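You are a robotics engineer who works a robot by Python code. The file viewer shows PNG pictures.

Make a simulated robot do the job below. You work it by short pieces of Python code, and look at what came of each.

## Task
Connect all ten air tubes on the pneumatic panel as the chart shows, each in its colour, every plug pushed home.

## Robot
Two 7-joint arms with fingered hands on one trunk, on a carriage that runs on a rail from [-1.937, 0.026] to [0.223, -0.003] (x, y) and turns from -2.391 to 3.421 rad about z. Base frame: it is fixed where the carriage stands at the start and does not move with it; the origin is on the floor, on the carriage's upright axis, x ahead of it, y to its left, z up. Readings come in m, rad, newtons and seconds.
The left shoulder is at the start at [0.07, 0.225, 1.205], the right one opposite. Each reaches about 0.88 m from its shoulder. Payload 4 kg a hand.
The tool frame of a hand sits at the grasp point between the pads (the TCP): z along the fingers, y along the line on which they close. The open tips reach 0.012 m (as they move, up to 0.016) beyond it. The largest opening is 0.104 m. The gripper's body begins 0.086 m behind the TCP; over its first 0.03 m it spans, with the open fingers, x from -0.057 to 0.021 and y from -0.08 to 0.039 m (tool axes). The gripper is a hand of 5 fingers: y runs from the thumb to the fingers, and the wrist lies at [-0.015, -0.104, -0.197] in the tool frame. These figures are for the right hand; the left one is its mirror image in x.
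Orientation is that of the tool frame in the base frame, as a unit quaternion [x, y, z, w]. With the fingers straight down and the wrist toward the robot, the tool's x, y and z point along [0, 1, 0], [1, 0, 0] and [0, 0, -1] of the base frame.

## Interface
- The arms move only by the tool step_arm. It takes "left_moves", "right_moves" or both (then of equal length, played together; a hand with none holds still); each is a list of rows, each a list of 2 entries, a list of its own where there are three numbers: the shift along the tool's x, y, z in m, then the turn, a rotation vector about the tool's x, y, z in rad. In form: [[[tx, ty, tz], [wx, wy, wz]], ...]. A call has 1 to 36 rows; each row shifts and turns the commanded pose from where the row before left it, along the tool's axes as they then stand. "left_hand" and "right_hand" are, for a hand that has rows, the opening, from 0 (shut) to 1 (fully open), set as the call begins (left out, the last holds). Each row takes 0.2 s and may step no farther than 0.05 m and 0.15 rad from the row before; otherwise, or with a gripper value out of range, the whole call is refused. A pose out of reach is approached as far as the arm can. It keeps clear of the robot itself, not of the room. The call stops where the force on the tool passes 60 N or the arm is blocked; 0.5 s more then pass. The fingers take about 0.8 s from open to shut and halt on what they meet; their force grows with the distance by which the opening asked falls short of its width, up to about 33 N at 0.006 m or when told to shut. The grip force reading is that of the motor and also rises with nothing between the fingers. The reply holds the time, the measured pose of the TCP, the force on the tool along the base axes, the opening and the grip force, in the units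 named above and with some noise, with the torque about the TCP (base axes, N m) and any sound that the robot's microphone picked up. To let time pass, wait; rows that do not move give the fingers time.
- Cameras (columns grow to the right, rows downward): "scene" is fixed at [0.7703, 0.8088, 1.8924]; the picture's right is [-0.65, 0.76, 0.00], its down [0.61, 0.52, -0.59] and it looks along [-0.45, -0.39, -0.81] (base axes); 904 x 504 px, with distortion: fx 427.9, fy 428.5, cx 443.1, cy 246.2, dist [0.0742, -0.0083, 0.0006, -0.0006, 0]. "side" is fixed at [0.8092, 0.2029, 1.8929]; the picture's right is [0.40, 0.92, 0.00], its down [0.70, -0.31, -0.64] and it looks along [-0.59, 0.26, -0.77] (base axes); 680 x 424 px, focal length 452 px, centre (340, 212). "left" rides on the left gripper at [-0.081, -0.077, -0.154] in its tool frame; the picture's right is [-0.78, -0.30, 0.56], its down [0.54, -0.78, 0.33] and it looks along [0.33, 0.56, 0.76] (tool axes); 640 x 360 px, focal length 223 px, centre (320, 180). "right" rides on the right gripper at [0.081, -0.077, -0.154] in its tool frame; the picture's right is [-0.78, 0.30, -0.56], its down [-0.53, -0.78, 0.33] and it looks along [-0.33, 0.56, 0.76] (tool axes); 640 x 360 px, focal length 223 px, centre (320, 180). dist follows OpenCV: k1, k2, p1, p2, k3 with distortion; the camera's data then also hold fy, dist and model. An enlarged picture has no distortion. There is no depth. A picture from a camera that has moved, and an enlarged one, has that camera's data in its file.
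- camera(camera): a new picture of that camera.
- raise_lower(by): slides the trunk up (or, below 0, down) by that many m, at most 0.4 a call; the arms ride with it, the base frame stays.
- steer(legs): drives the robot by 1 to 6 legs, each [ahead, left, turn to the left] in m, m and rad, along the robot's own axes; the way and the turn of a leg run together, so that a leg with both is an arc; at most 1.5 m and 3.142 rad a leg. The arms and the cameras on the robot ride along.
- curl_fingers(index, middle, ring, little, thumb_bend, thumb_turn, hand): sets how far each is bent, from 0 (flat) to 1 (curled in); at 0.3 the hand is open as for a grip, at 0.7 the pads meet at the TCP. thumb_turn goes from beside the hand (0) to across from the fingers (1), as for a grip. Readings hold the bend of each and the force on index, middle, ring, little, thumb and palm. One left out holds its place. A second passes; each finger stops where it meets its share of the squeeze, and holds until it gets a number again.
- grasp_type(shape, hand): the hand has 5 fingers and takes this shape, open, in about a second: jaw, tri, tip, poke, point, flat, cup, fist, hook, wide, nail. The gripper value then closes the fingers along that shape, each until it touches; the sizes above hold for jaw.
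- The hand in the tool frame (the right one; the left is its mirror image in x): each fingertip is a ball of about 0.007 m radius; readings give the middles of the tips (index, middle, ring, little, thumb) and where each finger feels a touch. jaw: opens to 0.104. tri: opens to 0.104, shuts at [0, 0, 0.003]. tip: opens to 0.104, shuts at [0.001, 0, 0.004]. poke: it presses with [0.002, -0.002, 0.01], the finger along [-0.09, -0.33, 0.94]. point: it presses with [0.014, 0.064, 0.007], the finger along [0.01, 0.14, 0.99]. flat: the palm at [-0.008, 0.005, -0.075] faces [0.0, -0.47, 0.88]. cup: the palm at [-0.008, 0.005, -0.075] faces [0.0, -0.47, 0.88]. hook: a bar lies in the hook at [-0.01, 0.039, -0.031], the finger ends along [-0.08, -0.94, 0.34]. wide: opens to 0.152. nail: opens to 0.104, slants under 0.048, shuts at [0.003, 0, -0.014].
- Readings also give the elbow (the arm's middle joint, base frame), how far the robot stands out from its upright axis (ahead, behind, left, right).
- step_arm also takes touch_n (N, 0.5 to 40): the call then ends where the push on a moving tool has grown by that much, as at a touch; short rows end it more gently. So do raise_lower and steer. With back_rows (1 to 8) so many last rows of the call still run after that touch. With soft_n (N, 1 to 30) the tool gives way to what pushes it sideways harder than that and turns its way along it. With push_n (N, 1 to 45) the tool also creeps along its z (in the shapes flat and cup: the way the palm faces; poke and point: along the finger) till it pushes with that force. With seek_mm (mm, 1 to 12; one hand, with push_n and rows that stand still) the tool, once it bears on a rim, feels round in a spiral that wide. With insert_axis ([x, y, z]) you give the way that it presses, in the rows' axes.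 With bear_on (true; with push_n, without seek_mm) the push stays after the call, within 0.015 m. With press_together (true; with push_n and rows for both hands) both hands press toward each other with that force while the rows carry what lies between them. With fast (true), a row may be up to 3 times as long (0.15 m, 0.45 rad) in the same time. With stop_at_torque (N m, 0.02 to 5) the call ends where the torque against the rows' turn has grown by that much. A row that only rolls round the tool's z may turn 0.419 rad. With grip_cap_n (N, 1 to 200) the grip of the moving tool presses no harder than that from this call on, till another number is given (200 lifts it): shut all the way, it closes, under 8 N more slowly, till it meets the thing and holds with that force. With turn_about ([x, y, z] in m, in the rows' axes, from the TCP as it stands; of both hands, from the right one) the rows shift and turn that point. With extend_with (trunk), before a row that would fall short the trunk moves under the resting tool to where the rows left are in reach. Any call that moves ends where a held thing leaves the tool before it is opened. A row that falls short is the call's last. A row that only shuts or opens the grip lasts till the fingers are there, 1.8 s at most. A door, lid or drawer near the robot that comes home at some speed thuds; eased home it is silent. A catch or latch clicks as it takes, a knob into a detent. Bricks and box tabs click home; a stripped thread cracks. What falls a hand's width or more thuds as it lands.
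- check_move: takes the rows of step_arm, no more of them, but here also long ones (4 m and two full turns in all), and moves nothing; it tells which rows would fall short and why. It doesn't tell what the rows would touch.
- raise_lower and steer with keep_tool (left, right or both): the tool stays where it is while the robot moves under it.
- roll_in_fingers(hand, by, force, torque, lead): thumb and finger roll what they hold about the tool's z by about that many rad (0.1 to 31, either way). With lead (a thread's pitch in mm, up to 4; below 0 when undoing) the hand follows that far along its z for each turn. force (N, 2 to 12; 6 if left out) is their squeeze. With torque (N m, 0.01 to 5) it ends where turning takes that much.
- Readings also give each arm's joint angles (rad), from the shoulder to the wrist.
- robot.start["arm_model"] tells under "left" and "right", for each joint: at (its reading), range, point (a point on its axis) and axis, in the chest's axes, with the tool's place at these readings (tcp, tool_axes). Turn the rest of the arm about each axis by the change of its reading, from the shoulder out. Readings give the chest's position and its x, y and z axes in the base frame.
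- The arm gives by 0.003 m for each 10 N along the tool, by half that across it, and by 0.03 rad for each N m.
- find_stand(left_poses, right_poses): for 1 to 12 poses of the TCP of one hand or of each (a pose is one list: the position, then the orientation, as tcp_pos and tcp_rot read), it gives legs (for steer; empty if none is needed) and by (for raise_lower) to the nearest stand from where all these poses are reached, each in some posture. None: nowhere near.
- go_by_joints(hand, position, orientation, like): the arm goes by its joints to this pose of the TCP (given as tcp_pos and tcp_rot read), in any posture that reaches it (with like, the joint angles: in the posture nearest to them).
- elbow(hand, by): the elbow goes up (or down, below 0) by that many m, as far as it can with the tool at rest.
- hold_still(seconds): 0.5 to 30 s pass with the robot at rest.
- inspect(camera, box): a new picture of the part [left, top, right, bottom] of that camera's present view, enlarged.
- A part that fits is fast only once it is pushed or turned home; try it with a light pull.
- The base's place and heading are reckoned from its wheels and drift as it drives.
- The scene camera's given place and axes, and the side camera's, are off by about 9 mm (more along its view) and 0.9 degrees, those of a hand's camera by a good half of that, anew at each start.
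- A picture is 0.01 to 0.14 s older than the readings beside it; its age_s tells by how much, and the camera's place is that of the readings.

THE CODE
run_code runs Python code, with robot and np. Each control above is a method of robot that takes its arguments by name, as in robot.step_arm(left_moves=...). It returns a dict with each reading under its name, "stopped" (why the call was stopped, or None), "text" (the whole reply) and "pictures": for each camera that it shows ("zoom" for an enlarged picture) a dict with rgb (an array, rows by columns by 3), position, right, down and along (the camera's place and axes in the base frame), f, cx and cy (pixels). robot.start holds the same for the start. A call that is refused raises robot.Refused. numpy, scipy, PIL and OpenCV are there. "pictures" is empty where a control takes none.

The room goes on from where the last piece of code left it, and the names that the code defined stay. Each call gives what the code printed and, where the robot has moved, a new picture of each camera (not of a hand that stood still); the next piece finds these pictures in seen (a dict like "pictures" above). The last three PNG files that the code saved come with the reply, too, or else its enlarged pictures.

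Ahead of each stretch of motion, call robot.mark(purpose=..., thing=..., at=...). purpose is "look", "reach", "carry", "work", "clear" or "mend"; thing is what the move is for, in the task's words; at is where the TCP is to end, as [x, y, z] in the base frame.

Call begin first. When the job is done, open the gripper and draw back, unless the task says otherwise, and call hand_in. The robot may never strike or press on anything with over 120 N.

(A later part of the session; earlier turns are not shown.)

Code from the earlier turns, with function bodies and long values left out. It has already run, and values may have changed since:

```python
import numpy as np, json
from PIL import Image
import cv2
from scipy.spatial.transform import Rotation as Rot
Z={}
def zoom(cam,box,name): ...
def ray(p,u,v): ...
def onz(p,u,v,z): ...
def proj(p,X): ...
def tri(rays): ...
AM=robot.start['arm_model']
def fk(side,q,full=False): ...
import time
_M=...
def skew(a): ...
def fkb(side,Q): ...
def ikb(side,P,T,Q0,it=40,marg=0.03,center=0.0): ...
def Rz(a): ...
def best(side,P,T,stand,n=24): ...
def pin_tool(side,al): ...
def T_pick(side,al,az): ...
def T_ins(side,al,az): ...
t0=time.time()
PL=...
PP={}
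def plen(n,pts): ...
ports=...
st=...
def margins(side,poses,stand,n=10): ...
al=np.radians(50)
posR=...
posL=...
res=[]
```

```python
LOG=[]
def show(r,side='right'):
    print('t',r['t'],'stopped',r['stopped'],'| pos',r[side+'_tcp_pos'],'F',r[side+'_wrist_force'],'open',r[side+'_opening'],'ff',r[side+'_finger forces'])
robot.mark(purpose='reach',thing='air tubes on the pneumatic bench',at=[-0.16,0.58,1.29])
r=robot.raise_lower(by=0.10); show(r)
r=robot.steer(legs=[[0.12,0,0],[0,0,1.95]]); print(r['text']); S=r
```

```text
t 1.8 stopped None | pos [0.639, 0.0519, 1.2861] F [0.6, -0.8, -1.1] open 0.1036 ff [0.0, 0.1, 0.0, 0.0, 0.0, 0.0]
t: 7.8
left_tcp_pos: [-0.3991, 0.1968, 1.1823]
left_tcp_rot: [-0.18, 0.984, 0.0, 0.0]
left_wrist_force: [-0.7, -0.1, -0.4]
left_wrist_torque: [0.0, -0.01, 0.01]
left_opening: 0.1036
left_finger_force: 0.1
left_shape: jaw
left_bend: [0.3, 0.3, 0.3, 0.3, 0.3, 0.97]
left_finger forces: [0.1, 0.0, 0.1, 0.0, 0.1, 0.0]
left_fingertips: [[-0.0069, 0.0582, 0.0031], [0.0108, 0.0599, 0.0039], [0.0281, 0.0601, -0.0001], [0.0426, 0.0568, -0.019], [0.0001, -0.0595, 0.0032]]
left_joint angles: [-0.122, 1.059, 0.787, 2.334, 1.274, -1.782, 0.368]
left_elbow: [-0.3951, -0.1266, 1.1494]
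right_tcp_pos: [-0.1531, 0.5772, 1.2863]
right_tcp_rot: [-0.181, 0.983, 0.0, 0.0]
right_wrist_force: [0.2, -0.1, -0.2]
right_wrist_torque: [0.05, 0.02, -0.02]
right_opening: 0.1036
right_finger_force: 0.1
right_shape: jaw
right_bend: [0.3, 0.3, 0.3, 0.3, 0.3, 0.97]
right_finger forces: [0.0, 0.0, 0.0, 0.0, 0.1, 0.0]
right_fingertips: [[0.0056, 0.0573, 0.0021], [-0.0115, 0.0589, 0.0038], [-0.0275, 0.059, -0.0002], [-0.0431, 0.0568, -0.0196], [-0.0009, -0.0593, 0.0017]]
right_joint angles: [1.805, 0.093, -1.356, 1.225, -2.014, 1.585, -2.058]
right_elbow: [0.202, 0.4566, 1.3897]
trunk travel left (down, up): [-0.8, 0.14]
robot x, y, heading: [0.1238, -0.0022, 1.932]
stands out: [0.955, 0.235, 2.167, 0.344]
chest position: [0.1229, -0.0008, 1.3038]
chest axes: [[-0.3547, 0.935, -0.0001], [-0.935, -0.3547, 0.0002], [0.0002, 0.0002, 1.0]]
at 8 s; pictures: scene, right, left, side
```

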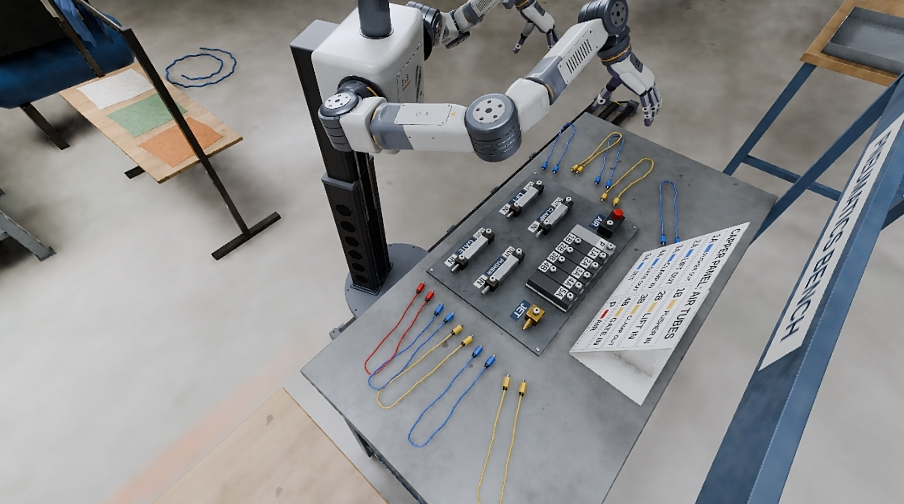

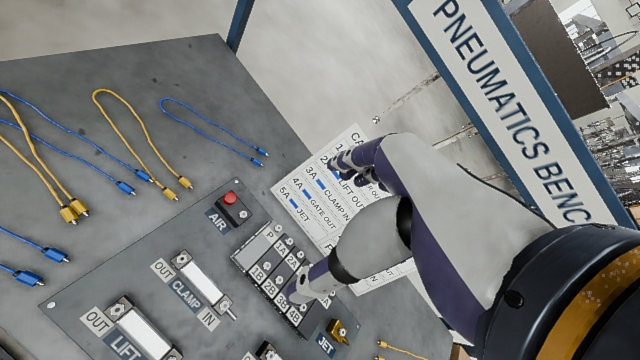

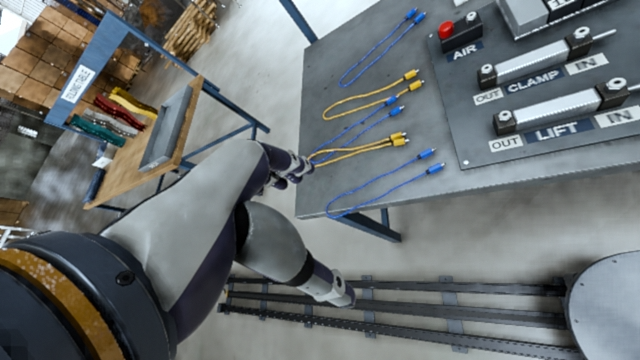

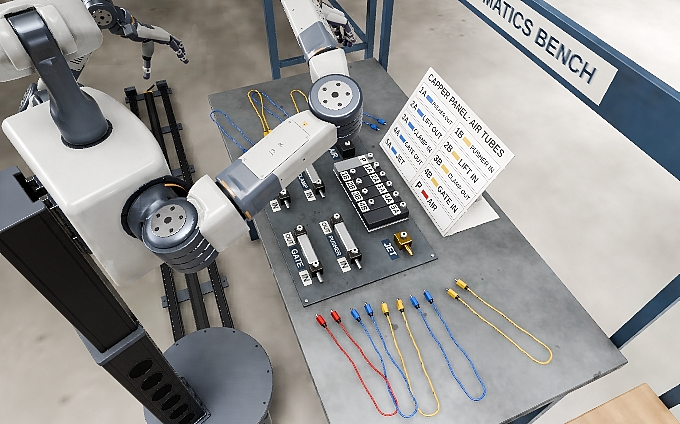

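```python
zoom('scene',[440,170,640,340],'sA'); zoom('right',[90,170,370,360],'rA'); zoom('left',[380,0,640,180],'lA')
```

```text
at 8 s; pictures: sA.png, rA.png, lA.png
```

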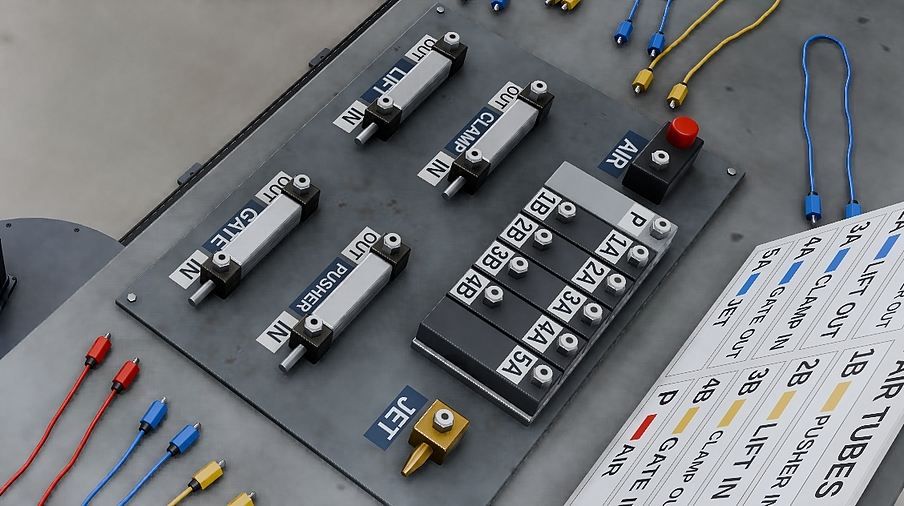

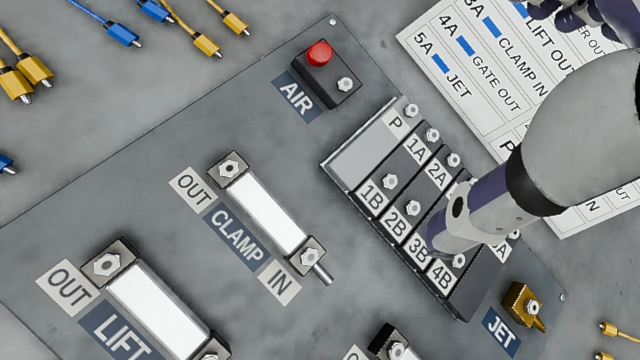

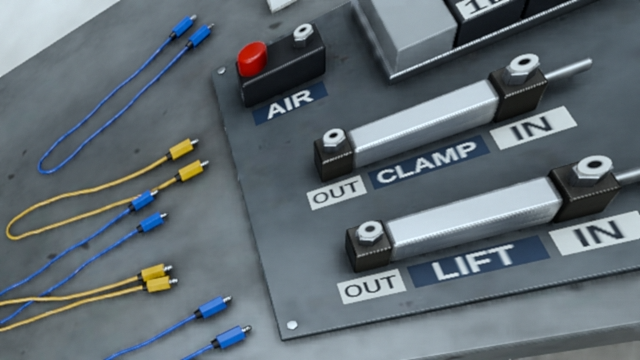

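```python
from scipy import ndimage as ndi
from scipy.optimize import least_squares
SIZE={'scene':(904,504),'side':(680,424),'left':(640,360),'right':(640,360)}
FULL={}
def full(cam):
    r=robot.camera(camera=cam); FULL[cam]=r['pictures'][cam]; return FULL[cam]
def zoom_uv(cam,u,v,k=6):
    W,H=SIZE[cam]; w,h=W/k,H/k
    l=int(round(np.clip(u-w/2,0,W-w-1))); t=int(round(np.clip(v-h/2,0,H-h-1)))
    return robot.inspect(camera=cam,box=[l,t,l+int(round(w)),t+int(round(h))])['pictures']['zoom']
def find_hole(p,uv,rad,search):
    g=p['rgb'].astype(float).mean(2); H,W=g.shape
    d=ndi.gaussian_filter(g,rad*1.5)-ndi.gaussian_filter(g,rad*0.55)
    yy,xx=np.mgrid[:H,:W]; m=(xx-uv[0])**2+(yy-uv[1])**2<search**2
    if not m.any(): return None
    # ring brightness: min over directions
    gs=ndi.gaussian_filter(g,max(0.8,rad*0.25)); ys,xs=np.nonzero(m)
    ring=np.stack([np.max([ndi.map_coordinates(gs,[ys+k*rad*np.sin(a),xs+k*rad*np.cos(a)],order=1,mode='nearest') for k in (1.0,1.3,1.6)],0) for a in np.arange(12)*np.pi/6])
    sc=ring.min(0)-gs[ys,xs]+0.2*d[ys,xs]; i=np.argmax(sc); y0,x0=ys[i],xs[i]
    lo=gs[y0,x0]; hi=ring[:,i].min(); th=(lo+hi)/2
    lab,_=ndi.label(ndi.gaussian_filter(g,0.6)<th); b=lab==lab[y0,x0]
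    if lab[y0,x0]==0 or b.sum()>np.pi*rad*rad*3 or hi-lo<25: return None
    return np.array([xx[b].mean()+0.5,yy[b].mean()+0.5]),hi-lo,b.sum()
def Rcam(p): 
    R=np.stack([p['right'],p['down'],p['along']],1); U,_,Vt=np.linalg.svd(R); return U@Vt
def nxy(p,u,v):
    o,d=ray(p,u,v); c=Rcam(p).T@d; return c[:2]/c[2]
OBS=[]; EPOCH=[1]
def add_obs(cam,p,name,u,v,w=1.0,epoch=None):
    OBS.append(dict(cam=cam,name=name,o=np.array(p['position']),R=Rcam(p),xy=nxy(p,u,v),w=w,epoch=EPOCH[0] if epoch is None else epoch))
def montage(tiles,name,cols=6,sz=150):
    rows=(len(tiles)+cols-1)//cols; M=np.zeros((rows*sz,cols*sz,3),np.uint8)
    for i,t in enumerate(tiles): M[i//cols*sz:(i//cols+1)*sz,i%cols*sz:(i%cols+1)*sz]=cv2.resize(t,(sz,sz),interpolation=cv2.INTER_CUBIC)
    Image.fromarray(M).save(name)
def tile(p,uv,half,label,ok=True,sz=150):
    t=cv2.getRectSubPix(np.ascontiguousarray(p['rgb']),(2*half+1,2*half+1),(float(uv[0]-0.5),float(uv[1]-0.5))); t=cv2.resize(t,(sz,sz),interpolation=cv2.INTER_CUBIC)
    cv2.drawMarker(t,(sz//2,sz//2),(0,255,0) if ok else (255,0,0),cv2.MARKER_CROSS,8,1); cv2.putText(t,label,(2,12),0,0.42,(255,0,255),1); return t
G={'scene':('sA',dict(LO=(453,39),LI=(386,102),CO=(539,87),CI=(475,156),GO=(302,181),GI=(221,258),PO=(393,241),PI=(313,323),JET=(444,418),AIR=(661,157),P=(662,226),A1=(640,253),A2=(617,281),A3=(593,311),A4=(569,342),A5=(543,374),B1=(568,209),B2=(543,236),B3=(519,264),B4=(494,293))),
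'right':('rA',dict(LO=(106,264),CO=(229,169),CI=(311,256),AIR=(345,84),P=(412,109),A1=(433,134),A2=(454,159),B1=(390,180),B2=(413,208),B4=(460,260),JET=(534,307),PO=(398,350))),
'left':('lA',dict(LO=(370,228),LI=(594,164),CO=(334,134),CI=(524,62),AIR=(304,29)))}
fs=full('side'); Z['fs']=fs
G['side']=('fs',dict(GO=(300,228),GI=(315,263),PO=(336,216),PI=(354,250),JET=(403,234),A5=(402,205),A4=(395,194),A3=(389,184),A2=(382,174),A1=(376,164),P=(370,155),B4=(371,200),B3=(364,190),B2=(358,180),B1=(352,170),CI=(320,185),LI=(284,193)))
tiles=[]
for cam,(n,d) in G.items():
    f=full(cam)
    for k,(u,v) in d.items():
        X=onz(Z[n],u,v,0.93); uv=proj(f,X); p=zoom_uv(cam,*uv); q=proj(p,X)
        rad=0.003*p['f']/((X-p['position'])@p['along']); h=find_hole(p,q,rad,max(10,rad*2))
        if h is not None: add_obs(cam,p,k,*h[0])
        tiles.append(tile(p,q if h is None else h[0],int(rad*4),cam[:2]+' '+k,h is not None,100))
montage(tiles,'m.png',cols=9,sz=100)
```

```text
at 8 s; pictures: m.png
```

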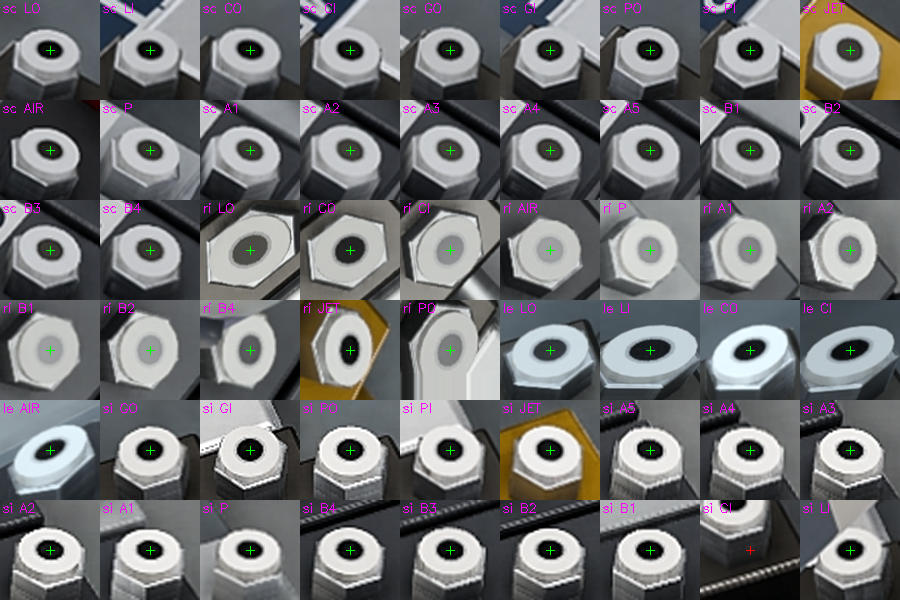

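```python
CAMS=['scene','side','right','left']
CAL={c:np.zeros(6) for c in CAMS}; LM={}
GROUPS=[['LO','LI','CO','CI','GO','GI','PO','PI'],['P','A1','A2','A3','A4','A5','B1','B2','B3','B4']]
def cpose(cam,o,R,c=None):
    c=CAL[cam] if c is None else c
    return o+R@c[:3], R@Rot.from_rotvec(c[3:]).as_matrix()
def BA(verbose=True):
    names=sorted({o['name'] for o in OBS}); idx={n:i for i,n in enumerate(names)}
    shots=sorted({(o['cam'],)+tuple(np.round(o['o'],2)) for o in OBS if o['cam'] in('left','right')}); sidx={s:i for i,s in enumerate(shots)}
    X0=[]
    for n in names:
        if n in LM: X0.append(LM[n]); continue
        o=[o for o in OBS if o['name']==n][0]; d=o['R']@np.r_[o['xy'],1]; X0.append(o['o']+d*(0.92-o['o'][2])/d[2])
    x0=np.r_[np.concatenate([CAL[c] for c in CAMS]),np.ravel(X0),np.zeros(6*len(shots))]; nl=len(names)
    ci=np.array([CAMS.index(o['cam']) for o in OBS]); li=np.array([idx[o['name']] for o in OBS])
    si=np.array([sidx.get((o['cam'],)+tuple(np.round(o['o'],2)),-1) for o in OBS])
    O=np.array([o['o'] for o in OBS]); RR=np.array([o['R'] for o in OBS]); XY=np.array([o['xy'] for o in OBS])
    sg=np.array([(0.0002 if o['cam'] in('scene','side') else 0.0006)/o['w'] for o in OBS])
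    def res(x):
        C=x[:24].reshape(4,6); X=x[24:24+3*nl].reshape(-1,3); D=np.r_[x[24+3*nl:].reshape(-1,6),np.zeros((1,6))]
        c=C[ci]+D[si]; v=np.einsum('nji,nj->ni',RR,X[li]-O)-c[:,:3]; v=Rot.from_rotvec(c[:,3:]).inv().apply(v)
        e=((v[:,:2]/v[:,2:]-XY)/sg[:,None]).ravel()
        pr=(C/np.array([[.006,.006,.009,.01,.01,.01]]*2+[[.003,.003,.004,.005,.005,.005]]*2)).ravel()
        gr=[(X[idx[n],2]-X[idx[g[0]],2])/0.0002 for g in GROUPS for n in g[1:]]
        return np.r_[e,pr,gr,(D[:-1]/np.array([.0005]*3+[.0015]*3)).ravel(),[f(X,idx) for f in EXTRA]]
    s=least_squares(res,x0,x_scale=0.001,loss='soft_l1',f_scale=3)
    for i,c in enumerate(CAMS): CAL[c]=s.x[6*i:6*i+6]
    for n in names: LM[n]=s.x[24+3*idx[n]:27+3*idx[n]]
    e=s.fun[:2*len(OBS)].reshape(-1,2)
    if verbose:
        cov=np.linalg.inv(s.jac.T@s.jac); sd=np.sqrt(np.diag(cov))
        for i,c in enumerate(CAMS): print(c,CAL[c],'sd',sd[6*i:6*i+6],'rms',np.round(np.sqrt((e[ci==i]**2).mean()),2))
        for n in names: print(n,LM[n],sd[24+3*idx[n]:27+3*idx[n]])
    return s
EXTRA=[]
s=BA()
```

```text
scene [-0.0005 -0.0016 -0.0124  0.0086  0.012  -0.001 ] sd [0.0038 0.0036 0.0059 0.002  0.0024 0.0026] rms 0.15
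side [-0.0019 -0.001   0.0011 -0.0064  0.0002 -0.0088] sd [0.0039 0.0036 0.0055 0.0022 0.0029 0.0026] rms 0.13
right [-0.003   0.0005  0.0014 -0.0037 -0.0023  0.0003] sd [0.0025 0.0023 0.0026 0.0034 0.0034 0.0028] rms 0.15
left [ 0.0005 -0.0021 -0.0015 -0.0007  0.0017 -0.0025] sd [0.0023 0.0026 0.0029 0.003  0.0032 0.0031] rms 0.08
A1 [-0.0643  0.7053  0.9213] [0.0024 0.0033 0.0037]
A2 [-0.0204  0.7046  0.9213] [0.0024 0.0033 0.0037]
A3 [0.0234 0.704  0.9213] [0.0025 0.0033 0.0037]
A4 [0.0674 0.7033 0.9213] [0.0025 0.0033 0.0037]
A5 [0.1113 0.7027 0.9213] [0.0026 0.0033 0.0037]
AIR [-0.1897  0.6643  0.9173] [0.0025 0.0032 0.0038]
B1 [-0.0656  0.6265  0.9213] [0.0023 0.003  0.0037]
B2 [-0.0216  0.6258  0.9213] [0.0024 0.003  0.0037]
B3 [0.0222 0.6251 0.9213] [0.0024 0.003  0.0037]
B4 [0.0661 0.6245 0.9213] [0.0025 0.003  0.0037]
CI [-0.0732  0.5177  0.9122] [0.0023 0.0027 0.0038]
CO [-0.1989  0.5197  0.9122] [0.0024 0.0028 0.0038]
GI [0.1945 0.4039 0.9122] [0.0026 0.0025 0.0038]
GO [0.0687 0.4058 0.9122] [0.0024 0.0025 0.0038]
JET [0.2004 0.6585 0.9111] [0.0028 0.0031 0.0038]
LI [-0.075   0.4079  0.9121] [0.0023 0.0025 0.0038]
LO [-0.2006  0.4099  0.9122] [0.0023 0.0026 0.0038]
P [-0.1082  0.706   0.9213] [0.0024 0.0033 0.0037]
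PI [0.1962 0.5138 0.9121] [0.0026 0.0027 0.0038]
PO [0.0704 0.5156 0.9121] [0.0024 0.0027 0.0038]
at 8 s; pictures: none, as the robot has not moved
```

```python
def cal(cam,p):
    o,R=cpose(cam,np.array(p['position'],float),Rcam(p)); q=dict(p); q.update(position=o,right=R[:,0],down=R[:,1],along=R[:,2],cam=cam); return q
def zat(cam,X,k=6):
    f=cal(cam,full(cam)); return cal(cam,zoom_uv(cam,*proj(f,X),k))
def crop(p,X,half_m,sz=440):
    uv=proj(p,X); s=half_m*p['f']/((X-p['position'])@p['along']); k=sz/(2*s)
    M=np.array([[k,0,sz/2-0.5-k*(uv[0]-0.5)],[0,k,sz/2-0.5-k*(uv[1]-0.5)]])
    q=dict(p); q['rgb']=cv2.warpAffine(np.ascontiguousarray(p['rgb']),M,(sz,sz),flags=cv2.INTER_CUBIC); q['f']=p['f']*k
    if 'fy' in p: q['fy']=p['fy']*k
    q['cx']=sz/2+k*(p['cx']-uv[0]); q['cy']=sz/2+k*(p['cy']-uv[1]); return q
def save(name,*ims): Image.fromarray(np.hstack([i['rgb'] if isinstance(i,dict) else i for i in ims])).save(name)
X=np.array([0.36,0.62,0.86])
c1=crop(zat('scene',X),X,0.05); c2=crop(zat('side',X),X,0.05); save('p.png',c1,c2)
X=np.array([-0.31,0.39,0.86])
c3=crop(zat('right',X,3),X,0.05); c4=crop(zat('left',X),X,0.05); save('q.png',c3,c4)
```

```text
at 8 s; pictures: p.png, q.png
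```

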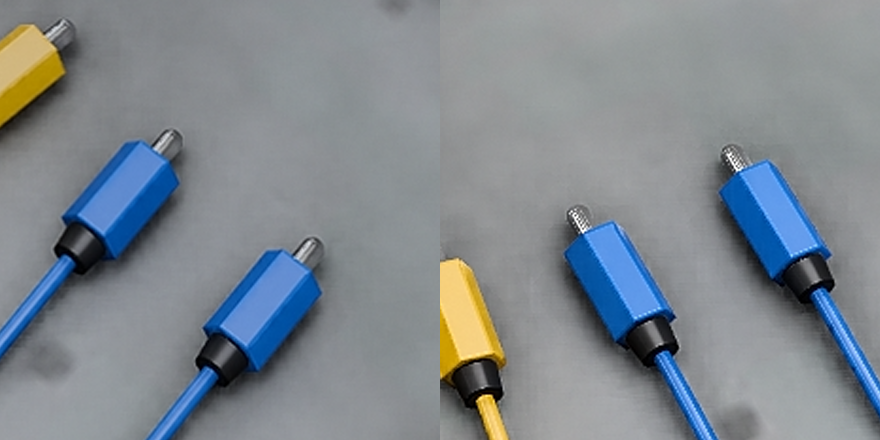

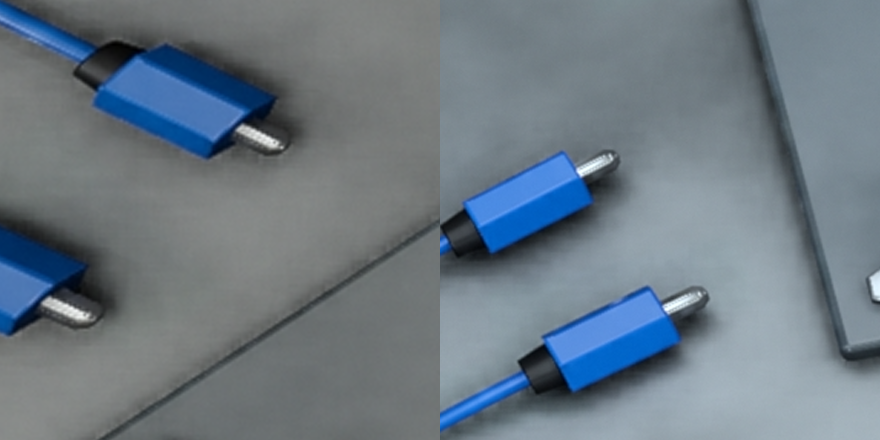

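```python
DIM=dict(R=0.008,L=0.026,pin=0.011,pr=0.0024)
def cscore(rgb,col):
    a=rgb.astype(np.float32); r,g,b=a[...,0],a[...,1],a[...,2]; s=a.sum(2)/3+25
    if col=='B': return np.clip((b-r-0.0*g)/s/0.8,0,1)*(g>r*1.05)
    if col=='Y': return np.clip((np.minimum(r,g*1.25)-b)/s/0.75,0,1)*(g>0.55*r)
    if col=='R': return np.clip((r-np.maximum(g,b))/s/0.8,0,1)*(g<0.62*r)
def frame(az,el,roll):
    a=np.array([np.cos(az)*np.cos(el),np.sin(az)*np.cos(el),np.sin(el)]); u=np.array([-np.sin(az),np.cos(az),0]); v=np.cross(a,u)
    return np.stack([u*np.cos(roll)+v*np.sin(roll),-u*np.sin(roll)+v*np.cos(roll),a],1)  # columns: vertex dir, flat dir, pin
def hexpts(c,F,R=None,L=None):
    R=R or DIM['R'];L=L or DIM['L']; t=np.arange(6)*np.pi/3
    ring=np.stack([R*np.cos(t),R*np.sin(t)],1)
    return c+np.r_[np.c_[ring,np.full(6,L/2)],np.c_[ring,np.full(6,-L/2)]]@F.T
def fit_plug(pics,col,c,F,fixz=None,dims=False,iters=(0.005,0.003,0.002,0.0012,0.0008),prior=None,flat=False):
    sc=[ndi.gaussian_filter(cscore(p['rgb'],col),0.7) for p in pics]; R,L=DIM['R'],DIM['L']; c=np.array(c,float); c0=c.copy(); F0=F.copy()
    for rng in iters:
        E=[]
        for p,s in zip(pics,sc):
            uv=proj(p,hexpts(c,F,R,L)); ppm=p['f']/((c-p['position'])@p['along'])
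            h=cv2.convexHull(uv.astype(np.float32),returnPoints=False).ravel(); mid=uv.mean(0)
            for i,j in zip(h,np.roll(h,-1)):
                d=uv[j]-uv[i]; ln=np.linalg.norm(d); n=np.array([d[1],-d[0]])/max(ln,1e-6)
                if n@(uv[i]-mid)<0: n=-n
                m=int(ln/ppm/0.001)
                for t in (np.arange(m)+0.5)/max(m,1):
                    q=uv[i]+t*d; ts=np.arange(-rng*ppm-2,rng*ppm+2,0.5); pts=q+ts[:,None]*n
                    if pts.min()<1 or pts[:,0].max()>s.shape[1]-1 or pts[:,1].max()>s.shape[0]-1: continue
                    v=ndi.map_coordinates(s,[pts[:,1]-0.5,pts[:,0]-0.5],order=1); k=np.nonzero((v[:-1]>0.5)&(v[1:]<=0.5))[0]
                    if len(k)==0: continue
                    k=k[np.argmin(np.abs(ts[k]))]; tt=ts[k]+0.5*(v[k]-0.5)/(v[k]-v[k+1]); E.append((id(p),i,j,t,*(q+tt*n),*n,ppm))
        if len(E)<8: return c,F,dict(n=0,rms=9)
        E=np.array(E,dtype=object); pid=E[:,0]; A=E[:,1:].astype(float)
        def res(x):
            cc=c+x[:3]; FF=F@Rot.from_rotvec(x[3:6]*50).as_matrix(); H=hexpts(cc,FF,R+x[6],L+x[7]); out=[]
            for p in pics:
                a=A[pid==id(p)]; uv=proj(p,H); q=uv[a[:,0].astype(int)]*(1-a[:,2:3])+uv[a[:,1].astype(int)]*a[:,2:3]
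                e=((q-a[:,3:5])*a[:,5:7]).sum(1)/a[:,7]/(rng/5)   # >0: model outside colour (may be hidden)
                out.append(np.sign(e)*np.sqrt(np.log1p(e*e*np.where(e>0,2,0.5))/np.where(e>0,2,0.5)))
            pr=[x[6]/(1 if dims else 1e-6),x[7]/(1 if dims else 1e-6)]
            if fixz is not None: pr.append((cc[2]-fixz)/3e-5)
            if flat: pr+= [FF[2,2]/0.002,FF[2,0]/0.01]
            sp,sr=prior or (0.01,0.5)
            pr+=list((cc-c0)/sp)+list(Rot.from_matrix(F0.T@FF).as_rotvec()/sr)
            return np.r_[np.concatenate(out),pr]
        s=least_squares(res,np.zeros(8),x_scale=1e-3,max_nfev=15); x=s.x
        c=c+x[:3];F=F@Rot.from_rotvec(x[3:6]*50).as_matrix();R+=x[6];L+=x[7]
    e=s.fun[:len(A)]
    return c,F,dict(n=len(A),good=int((np.abs(e)<1).sum()),R=round(R,5),L=round(L,5))
def draw(p,c,F,extra=()):
    im=np.ascontiguousarray(p['rgb']).copy(); uv=proj(p,hexpts(c,F))-0.5; I=lambda q:tuple(np.round(np.array(q)*16).astype(int).tolist())
    h=cv2.convexHull(uv.astype(np.float32),returnPoints=False).ravel()
    for i,j in zip(h,np.roll(h,-1)): cv2.line(im,I(uv[i]),I(uv[j]),(0,255,0),1,cv2.LINE_AA,4)
    t=c+F[:,2]*(DIM['L']/2+DIM['pin']-DIM['pr']); ppm=p['f']/np.linalg.norm(t-p['position'])
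    cv2.circle(im,I(proj(p,t)-0.5),int(DIM['pr']*ppm*16),(255,0,255),1,cv2.LINE_AA,4)
    for X in extra: cv2.drawMarker(im,tuple(np.round(proj(p,X)-0.5).astype(int).tolist()),(255,0,0),cv2.MARKER_CROSS,9,1)
    return im
out=[];PLUG={}
for k,(a,b) in dict(B2a=((120,200),(178,282)),B2b=((262,308),(335,221))).items():
    c,e=tri([ray(c1,*a),ray(c2,*b)]); c,F,i=fit_plug([c1,c2],'B',c,frame(np.pi,0,0),dims=True); print(k,c,F[:,2],F[:,0],i); out.append((c,F)); PLUG[k]=(c,F)
c,e=tri([ray(c3,185,100),ray(c4,88,202)]); c,F,i=fit_plug([c3,c4],'B',c,frame(0.3,0,0),dims=True); print(c,F[:,2],F[:,0],i)
DIM.update(R=i['R'],L=i['L'])
save('p.png',draw(c1,*out[0]),draw(c2,*out[0])); save('q.png',draw(c3,c,F),draw(c4,c,F))
```

```text
B2a [0.3729 0.6012 0.8652] [-1.      0.0031 -0.0069] [-0.0031 -1.     -0.0017] {'n': 130, 'good': 121, 'R': np.float64(0.00802), 'L': np.float64(0.02394)}
B2b [0.373  0.6411 0.8653] [-1.      0.0052  0.0017] [-0.0052 -0.9999 -0.0139] {'n': 133, 'good': 124, 'R': np.float64(0.00804), 'L': np.float64(0.02397)}
[-0.3356  0.4003  0.8648] [0.9652 0.2612 0.009 ] [-0.261   0.9612  0.089 ] {'n': 174, 'good': 127, 'R': np.float64(0.00798), 'L': np.float64(0.02513)}
at 8 s; pictures: p.png, q.png
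```

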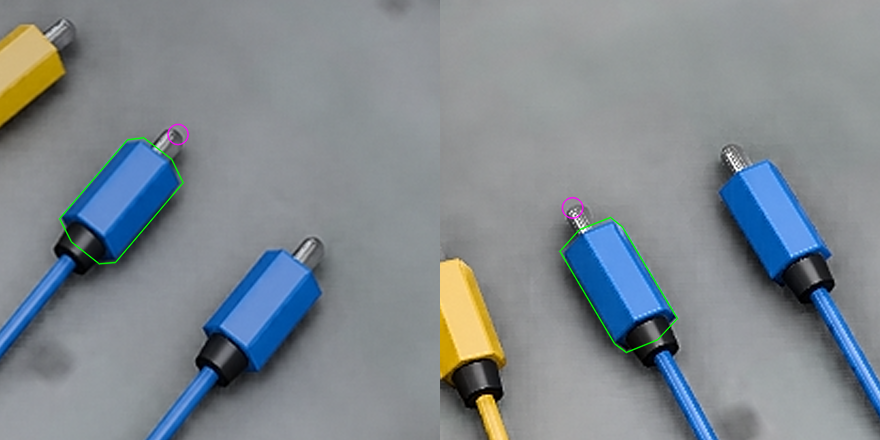

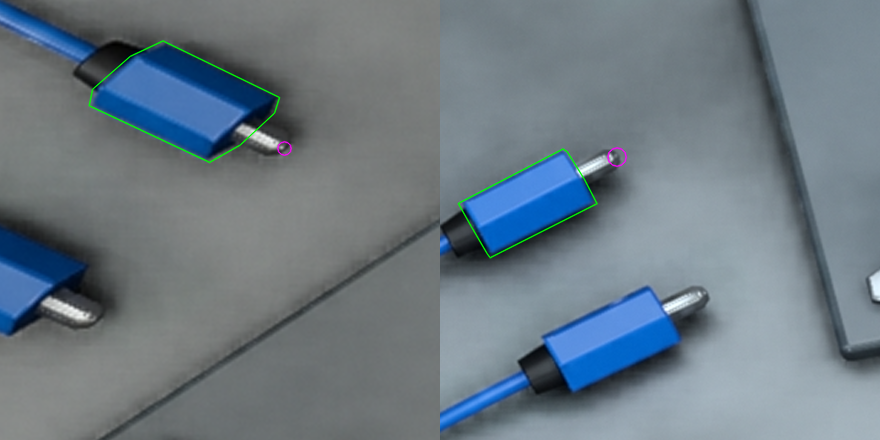

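```python
DIM.update(R=0.008,L=0.024,pin=0.010,pr=0.0025)
def chest(S): return np.array(S['chest position']),Rot.from_matrix(np.array(S['chest axes']).T).as_matrix()
def sols(side,P,T,n=80):
    C,Rc=chest(S); m=_M[side]; rng=np.random.default_rng(1); Q0=rng.uniform(m['rg'][:,0],m['rg'][:,1],(n,7))*0.9
    Q,err,pts=ikb(side,Rc.T@(P-C),Rc.T@T,Q0,center=0.3,it=80); el=pts[:,3]@Rc.T+C
    ok=(err<0.002)&(el[:,2]>1.05); out=[]
    for q,e in zip(Q[ok],el[ok]):
        if all(np.abs(q-o[0]).max()>0.7 for o in out): out.append((q,e))
    return out
al=np.radians(50)
for nm,P,T in [('pickB2',PLUG['B2b'][0],T_pick('right',al,np.pi)),('pickR',np.array([.33,.37,.865]),T_pick('right',al,np.radians(192))),('A5',LM['A5']+[0,0,.02],T_ins('right',al,np.radians(100))),('GI',LM['GI']+[0,0,.02],T_ins('right',al,np.radians(140)))]:
    print(nm)
    for q,e in sols('right',P,T): print('  ',np.round(q,2),np.round(e,2))
robot.mark(purpose='reach',thing='blue air tube, first plug',at=PLUG['B2b'][0].round(3).tolist())
S=robot.grasp_type(shape='tip',hand='right'); print({k:S[k] for k in S if k.startswith('right')})
zoom('scene',[585,35,685,135],'h1'); zoom('right',[240,100,480,320],'h3')
```

```text
pickB2
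   [ 0.74  1.34 -1.52  1.39  0.38  0.23  1.9 ] [0.59 0.32 1.23]
   [ 0.77 -0.01  1.55  1.39  0.12 -1.66 -0.84] [0.24 0.37 1.06]
   [ 1.1   1.32 -1.98  1.39 -2.37 -0.28 -1.54] [0.58 0.34 1.25]
   [1.37 0.24 2.35 1.39 2.43 1.44 1.64] [0.29 0.48 1.23]
   [-0.11  0.75  0.18  1.39  1.46 -0.77  0.01] [0.53 0.22 1.06]
pickR
   [ 0.45  1.6  -1.75  2.04  1.47  0.51  0.43] [0.63 0.27 1.29]
   [ 2.7   1.53  2.25  2.04 -1.65 -0.54 -2.71] [0.62 0.27 1.3 ]
   [-0.    1.6  -1.32  2.04 -1.66 -0.53 -2.71] [0.62 0.27 1.29]
   [2.7  1.53 2.25 2.04 1.49 0.54 0.43] [0.62 0.27 1.3 ]
A5
   [ 1.05  0.94 -1.5   1.57  0.87 -0.2  -0.68] [0.49 0.41 1.2 ]
   [ 1.26  0.92 -1.82  1.57  0.28 -0.12  0.04] [0.48 0.43 1.23]
   [ 0.43  0.65 -0.49  1.57 -2.11  0.68  1.71] [0.45 0.34 1.06]
   [ 1.7  -0.27  2.53  1.57 -0.66 -1.23  2.73] [0.12 0.42 1.33]
   [ 1.67 -0.31  2.47  1.57  2.52  1.26 -0.36] [0.11 0.42 1.32]
   [ 0.53  0.76 -0.7   1.57  1.07 -0.55 -1.31] [0.47 0.36 1.09]
   [ 1.55  0.83 -2.25  1.57  2.28  0.2  -1.73] [0.45 0.45 1.29]
GI
   [ 0.37  1.46 -1.19  2.16 -0.65  0.36  0.27] [0.61 0.29 1.25]
   [-0.5   0.89  0.04  2.16 -1.42  0.94  0.82] [0.59 0.16 1.11]
   [-0.49  0.75  0.11  2.16  1.64 -1.08 -2.31] [0.56 0.14 1.08]
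{'right_tcp_pos': [-0.1534, 0.5769, 1.2864], 'right_tcp_rot': [-0.181, 0.983, 0.0, 0.0], 'right_wrist_force': [0.1, 0.2, -0.8], 'right_wrist_torque': [0.02, 0.02, 0.02], 'right_opening': 0.1033, 'right_finger_force': 0.1, 'right_shape': 'tip', 'right_bend': [0.31, 0.92, 0.93, 0.93, 0.3, 0.97], 'right_finger forces': [0.0, 0.0, 0.0, 0.1, 0.0, 0.0], 'right_fingertips': [[0.0011, 0.0573, 0.0034], [-0.008, -0.0038, -0.0449], [-0.0251, -0.007, -0.0518], [-0.0369, -0.0086, -0.0557], [-0.0009, -0.0593, 0.0017]], 'right_joint angles': [1.805, 0.093, -1.356, 1.225, -2.016, 1.585, -2.056], 'right_elbow': [0.202, 0.4566, 1.3897]}
at 9 s; pictures: scene, side, h1.png, h3.png
```

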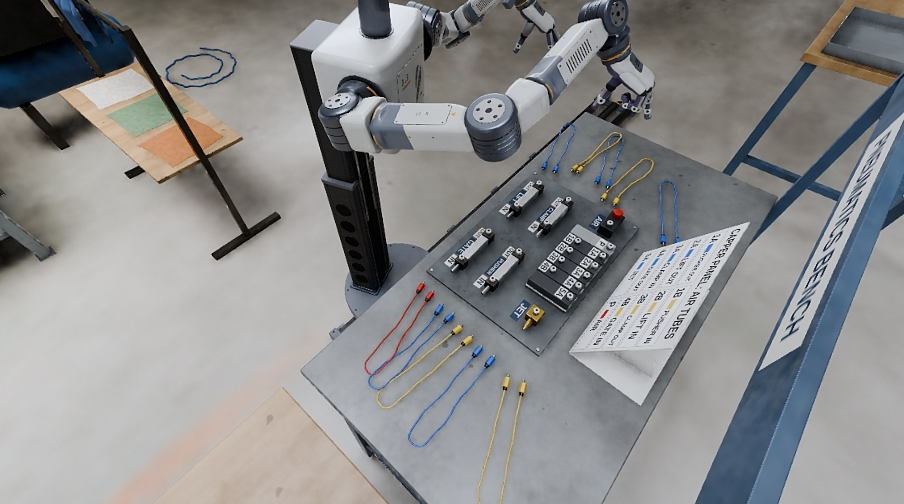

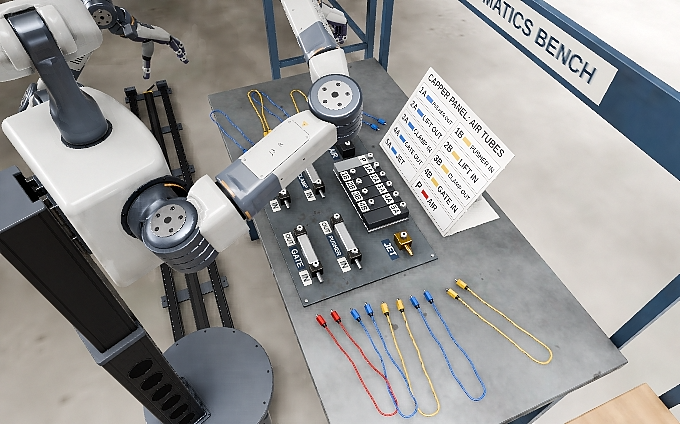

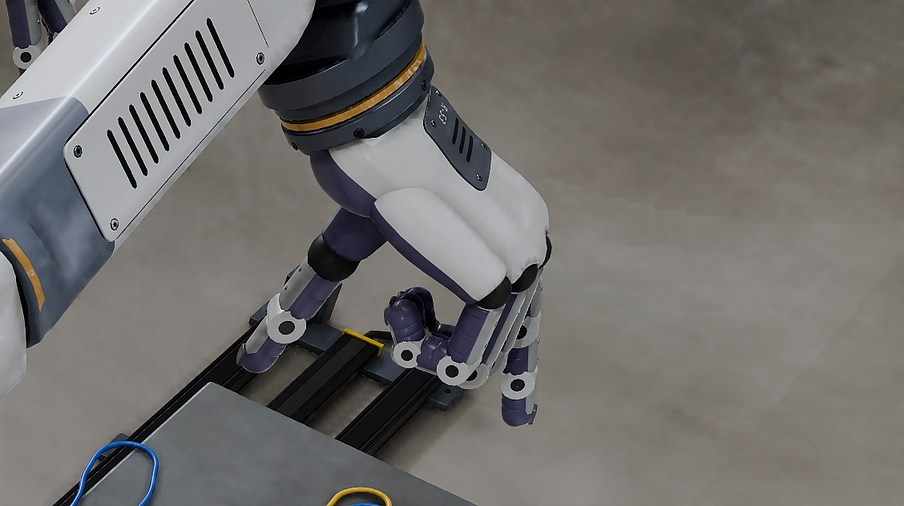

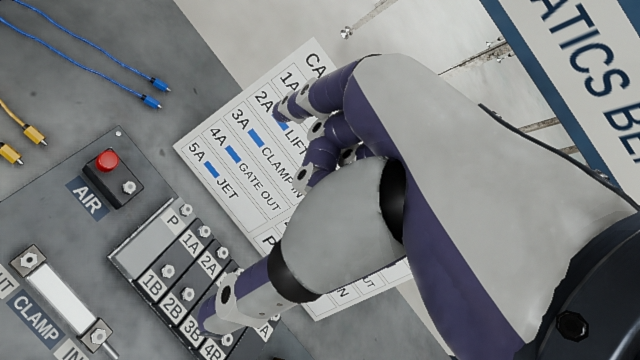

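```python
def tool(S,side): return np.array(S[side+'_tcp_pos']),Rot.from_quat(S[side+'_tcp_rot']).as_matrix()
P,T=tool(S,'right'); h1=cal('scene',Z['h1']); h3=cal('right',Z['h3'])
tips=np.array(S['right_fingertips'])
print('pred tips scene',proj(h1,P+tips@T.T)); print('pred tips right',proj(h3,P+tips@T.T))
print('view dir in tool',T.T@ray(h1,450,370)[1])
def onx(p,u,v,x):
    o,d=ray(p,u,v); o=T.T@(o-P); d=T.T@d; return o+d*(x-o[0])/d[0]
for nm,u,v,x in [('litPIP',452,371,-0.05),('litDIP',406,355,-0.047),('litMCP',492,298,-0.052),('idxDIP',519,385,-0.007),('idxPIP',527,331,-0.006),('thumbIP',286,328,-0.009),('ringlow',474,386,-0.027),('idxtip',518,410,0.001),('thtip',256,357,-0.001)]:
    print(nm,onx(h1,u,v,x))
c=crop(h1,P+T@np.array([-0.02,0.01,-0.03]),0.05,800); save('p.png',c)
```

```text
pred tips scene [[512.5854 407.0869]
 [409.6775 297.2033]
 [403.9213 303.639 ]
 [400.6099 310.2452]
 [253.5392 352.5364]]
pred tips right [[281.4029 112.6164]
 [331.17   191.9299]
 [370.8351 214.8699]
 [396.9416 229.8164]
 [217.7167 319.9305]]
view dir in tool [0.8367 0.1196 0.5344]
litPIP [-0.05    0.0191 -0.0408]
litDIP [-0.047  -0.0008 -0.042 ]
litMCP [-0.052   0.0222 -0.0784]
idxDIP [-0.007   0.0544 -0.0133]
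idxPIP [-0.006   0.0482 -0.0389]
thumbIP [-0.009  -0.0496 -0.019 ]
ringlow [-0.027   0.0336 -0.0212]
idxtip [0.001  0.06   0.0042]
thtip [-0.001  -0.0576  0.0036]
at 9 s; pictures: p.png
```

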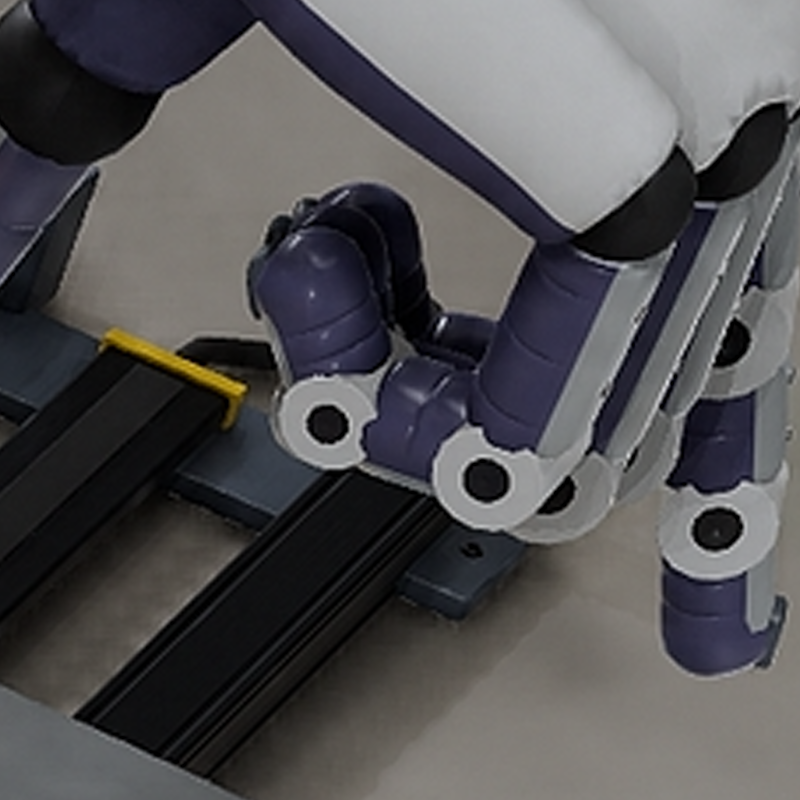

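```python
AL=np.radians(50); PINCH=np.array([0,0,0.004])
def ik_near(side,P,T,q0,center=0.1):
    C,Rc=chest(S); Q,err,pts=ikb(side,Rc.T@(P-C),Rc.T@T,np.array([q0],float),center=center,it=60); return Q[0],err[0],pts[0]@Rc.T+C
def jpath(side,q0,q1,n=11):
    C,Rc=chest(S); Q=np.linspace(q0,q1,n); p,R,pts,_=fkb(side,Q)
    for i in range(n):
        Pw=Rc@p[i]+C; Tw=Rc@R[i]; print(np.round(Pw,2),'z',np.round(Tw[:,2],2),'cam',np.round(Pw+Tw@[0.081*(1 if side=='right' else -1),-0.077,-0.154],2),'elbow',np.round(Rc@pts[i,3]+C,2))
c,F=PLUG['B2a']; Tp=T_pick('right',AL,np.pi); Pp=c-Tp@PINCH+[0,0,0.002]
Ppre=Pp+np.array([0.02,0,0.075])
for q0 in ([0.74,1.34,-1.52,1.39,0.38,0.23,1.9],[0.3,1.0,-0.6,1.39,1.4,-0.4,0.5],[1.1,1.4,-1.9,1.39,1.0,0.4,1.3]):
    q,e,pts=ik_near('right',Ppre,Tp,q0); print(np.round(q,2),e,pts[3]); jpath('right',S['right_joint angles'],q,9)
```

```text
[ 0.57  1.6  -1.29  1.68  0.19  0.2   2.11] 6.550130321866736e-06 [0.6231 0.2739 1.2992]
[-0.15  0.58  1.29] z [-0.  0. -1.] cam [-0.2   0.48  1.44] elbow [0.2  0.46 1.39]
[-0.14  0.58  1.22] z [-0.45 -0.38 -0.81] cam [-0.14  0.59  1.41] elbow [0.26 0.48 1.33]
[-0.11  0.6   1.17] z [-0.83 -0.37 -0.42] cam [-0.04  0.69  1.33] elbow [0.33 0.48 1.29]
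[-0.06  0.62  1.13] z [-0.99 -0.01 -0.16] cam [0.08 0.72 1.2 ] elbow [0.39 0.47 1.24]
[0.02 0.65 1.07] z [-0.88  0.41 -0.24] cam [0.2  0.68 1.09] elbow [0.45 0.44 1.22]
[0.11 0.65 1.02] z [-0.63  0.56 -0.55] cam [0.29 0.59 1.03] elbow [0.51 0.4  1.21]
[0.2  0.64 0.98] z [-0.44  0.36 -0.82] cam [0.33 0.51 1.04] elbow [0.56 0.35 1.22]
[0.3  0.62 0.95] z [-0.47  0.07 -0.88] cam [0.37 0.5  1.08] elbow [0.6  0.31 1.25]
[0.4  0.6  0.95] z [-0.64  0.   -0.77] cam [0.43 0.52 1.12] elbow [0.62 0.27 1.3 ]
[ 1.54  1.61 -2.22  1.68  2.83 -0.19 -0.74] 0.06109008286934482 [0.6258 0.2667 1.2917]
[-0.15  0.58  1.29] z [-0.  0. -1.] cam [-0.2   0.48  1.44] elbow [0.2  0.46 1.39]
[-0.14  0.53  1.24] z [-0.25 -0.55 -0.8 ] cam [-0.15  0.54  1.43] elbow [0.26 0.47 1.37]
[-0.12  0.5   1.27] z [-0.57 -0.79 -0.23] cam [-0.07  0.62  1.41] elbow [0.33 0.48 1.36]
[-0.09  0.56  1.32] z [-0.8  -0.47  0.38] cam [0.03 0.7  1.35] elbow [0.39 0.47 1.34]
[-0.01  0.68  1.33] z [-0.75  0.27  0.61] cam [0.15 0.74 1.25] elbow [0.45 0.45 1.32]
[0.12 0.78 1.25] z [-0.41  0.88  0.25] cam [0.25 0.7  1.14] elbow [0.51 0.42 1.31]
[0.27 0.8  1.11] z [-0.07  0.9  -0.42] cam [0.32 0.62 1.08] elbow [0.56 0.38 1.3 ]
[0.37 0.71 0.99] z [-0.1   0.42 -0.9 ] cam [0.37 0.55 1.08] elbow [0.6  0.33 1.29]
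[0.4  0.6  0.94] z [-0.53 -0.02 -0.85] cam [0.43 0.51 1.11] elbow [0.63 0.27 1.29]
[ 0.73  1.6  -1.45  1.68  0.16  0.2   2.14] 6.3382454801220926e-06 [0.6235 0.273  1.298 ]
[-0.15  0.58  1.29] z [-0.  0. -1.] cam [-0.2   0.48  1.44] elbow [0.2  0.46 1.39]
[-0.14  0.59  1.22] z [-0.44 -0.35 -0.82] cam [-0.14  0.59  1.41] elbow [0.26 0.48 1.34]
[-0.11  0.6   1.18] z [-0.82 -0.35 -0.45] cam [-0.04  0.69  1.33] elbow [0.32 0.48 1.3 ]
[-0.06  0.63  1.13] z [-0.98 -0.   -0.2 ] cam [0.08 0.73 1.22] elbow [0.39 0.47 1.26]
[0.02 0.65 1.08] z [-0.87  0.41 -0.26] cam [0.2  0.69 1.1 ] elbow [0.45 0.45 1.24]
[0.11 0.66 1.02] z [-0.61  0.56 -0.56] cam [0.29 0.6  1.04] elbow [0.51 0.41 1.23]
[0.2  0.64 0.98] z [-0.42  0.36 -0.83] cam [0.33 0.52 1.05] elbow [0.56 0.36 1.23]
[0.29 0.62 0.96] z [-0.46  0.06 -0.89] cam [0.36 0.5  1.08] elbow [0.6  0.32 1.26]
[0.4  0.6  0.95] z [-0.64  0.   -0.77] cam [0.43 0.52 1.12] elbow [0.62 0.27 1.3 ]
at 9 s; pictures: none, as the robot has not moved
```

```python
def quat(T): return Rot.from_matrix(T).as_quat().tolist()
c,F=PLUG['B2b']; Tp=T_pick('right',AL,np.pi); Pp=c-Tp@PINCH+[0,0,0.002]
Ppre=Pp+np.array([0.025,0,0.09])
q,e,pts=ik_near('right',Ppre,Tp,[0.74,1.34,-1.52,1.39,0.38,0.23,1.9]); print(q,e)
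robot.mark(purpose='reach',thing='blue air tube, plug for 5A',at=Pp.round(3).tolist())
S=robot.go_by_joints(hand='right',position=Ppre.tolist(),orientation=quat(Tp),like=q.tolist()); show(S); print(S['right_joint angles'],S['chest position'])
```

```text
[ 0.9258  1.544  -1.5419  1.5575 -0.2674  0.2656  2.5811] 1.6056080594949826e-06
t 14.5 stopped None | pos [0.4011, 0.6411, 0.9595] F [-0.3, 0.9, 1.0] open 0.1039 ff [0.0, 0.0, 0.0, 0.0, 0.0, 0.1]
[0.956, 1.545, -1.569, 1.559, -0.274, 0.264, 2.59] [0.1229, -0.0023, 1.3019]
at 15 s; pictures: scene, right, side
```

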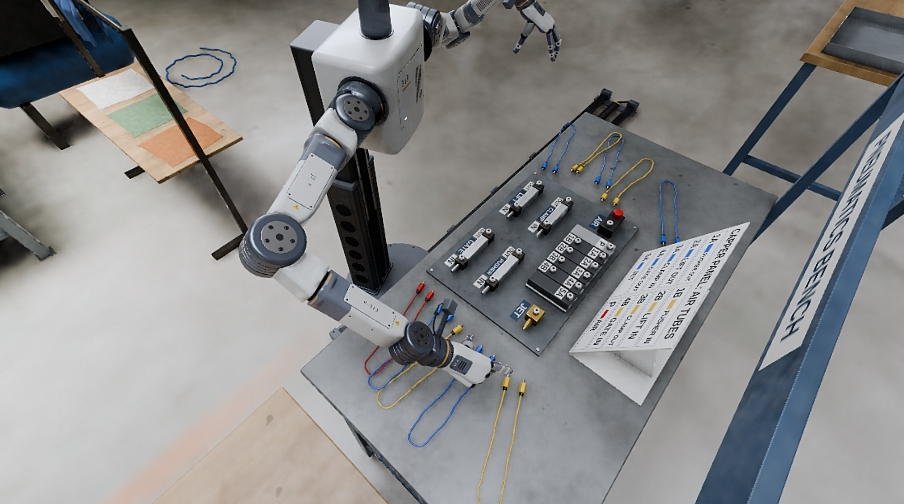

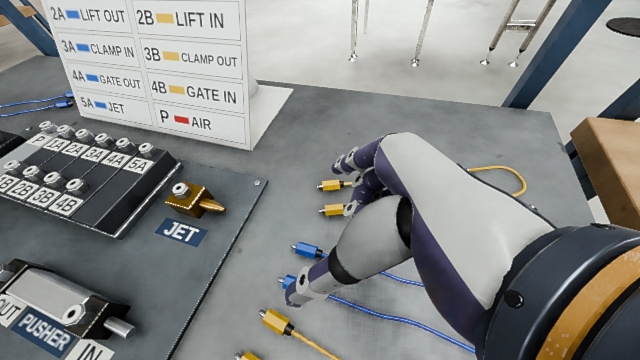

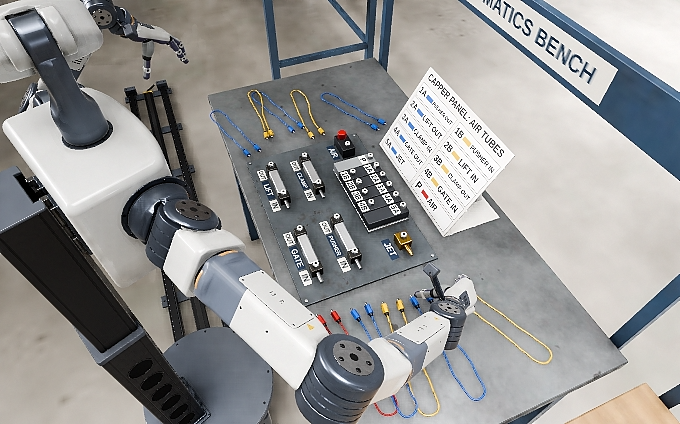

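```python
PORTS=[k for k in LM]
def observe(cam,names,tol=0.004,k=6):
    f=cal(cam,full(cam)); tiles=[]; n=0
    for nm in names:
        X=LM[nm]
        if (X-f['position'])@f['along']<0.03: continue
        uv=proj(f,X); W,H=SIZE[cam]
        if not(8<uv[0]<W-8 and 8<uv[1]<H-8): continue
        p=zoom_uv(cam,*uv,k); pc=cal(cam,p); q=proj(pc,X); d=X-pc['position']; ppm=p['f']/(d@pc['along'])
        sn=abs(d[2])/np.linalg.norm(d); h=find_hole(p,q,0.003*ppm*max(sn,0.8),max(6,tol*ppm))
        if h is not None: add_obs(cam,p,nm,*h[0]); n+=1
        tiles.append(tile(p,q if h is None else h[0],int(0.012*ppm),cam[:2]+' '+nm+('' if h is None else ' %.1f'%(np.linalg.norm(h[0]-q)/ppm*1e3)),h is not None,100))
    return tiles
n0=len(OBS)
tl=observe('right',['JET','PI','A5','A4','A3','A2','A1','P','B4','B3','B2'],0.007)+observe('side',['LO','CO','CI','AIR'])
montage(tl,'m.png',9,100)
```

```text
at 15 s; pictures: m.png
```

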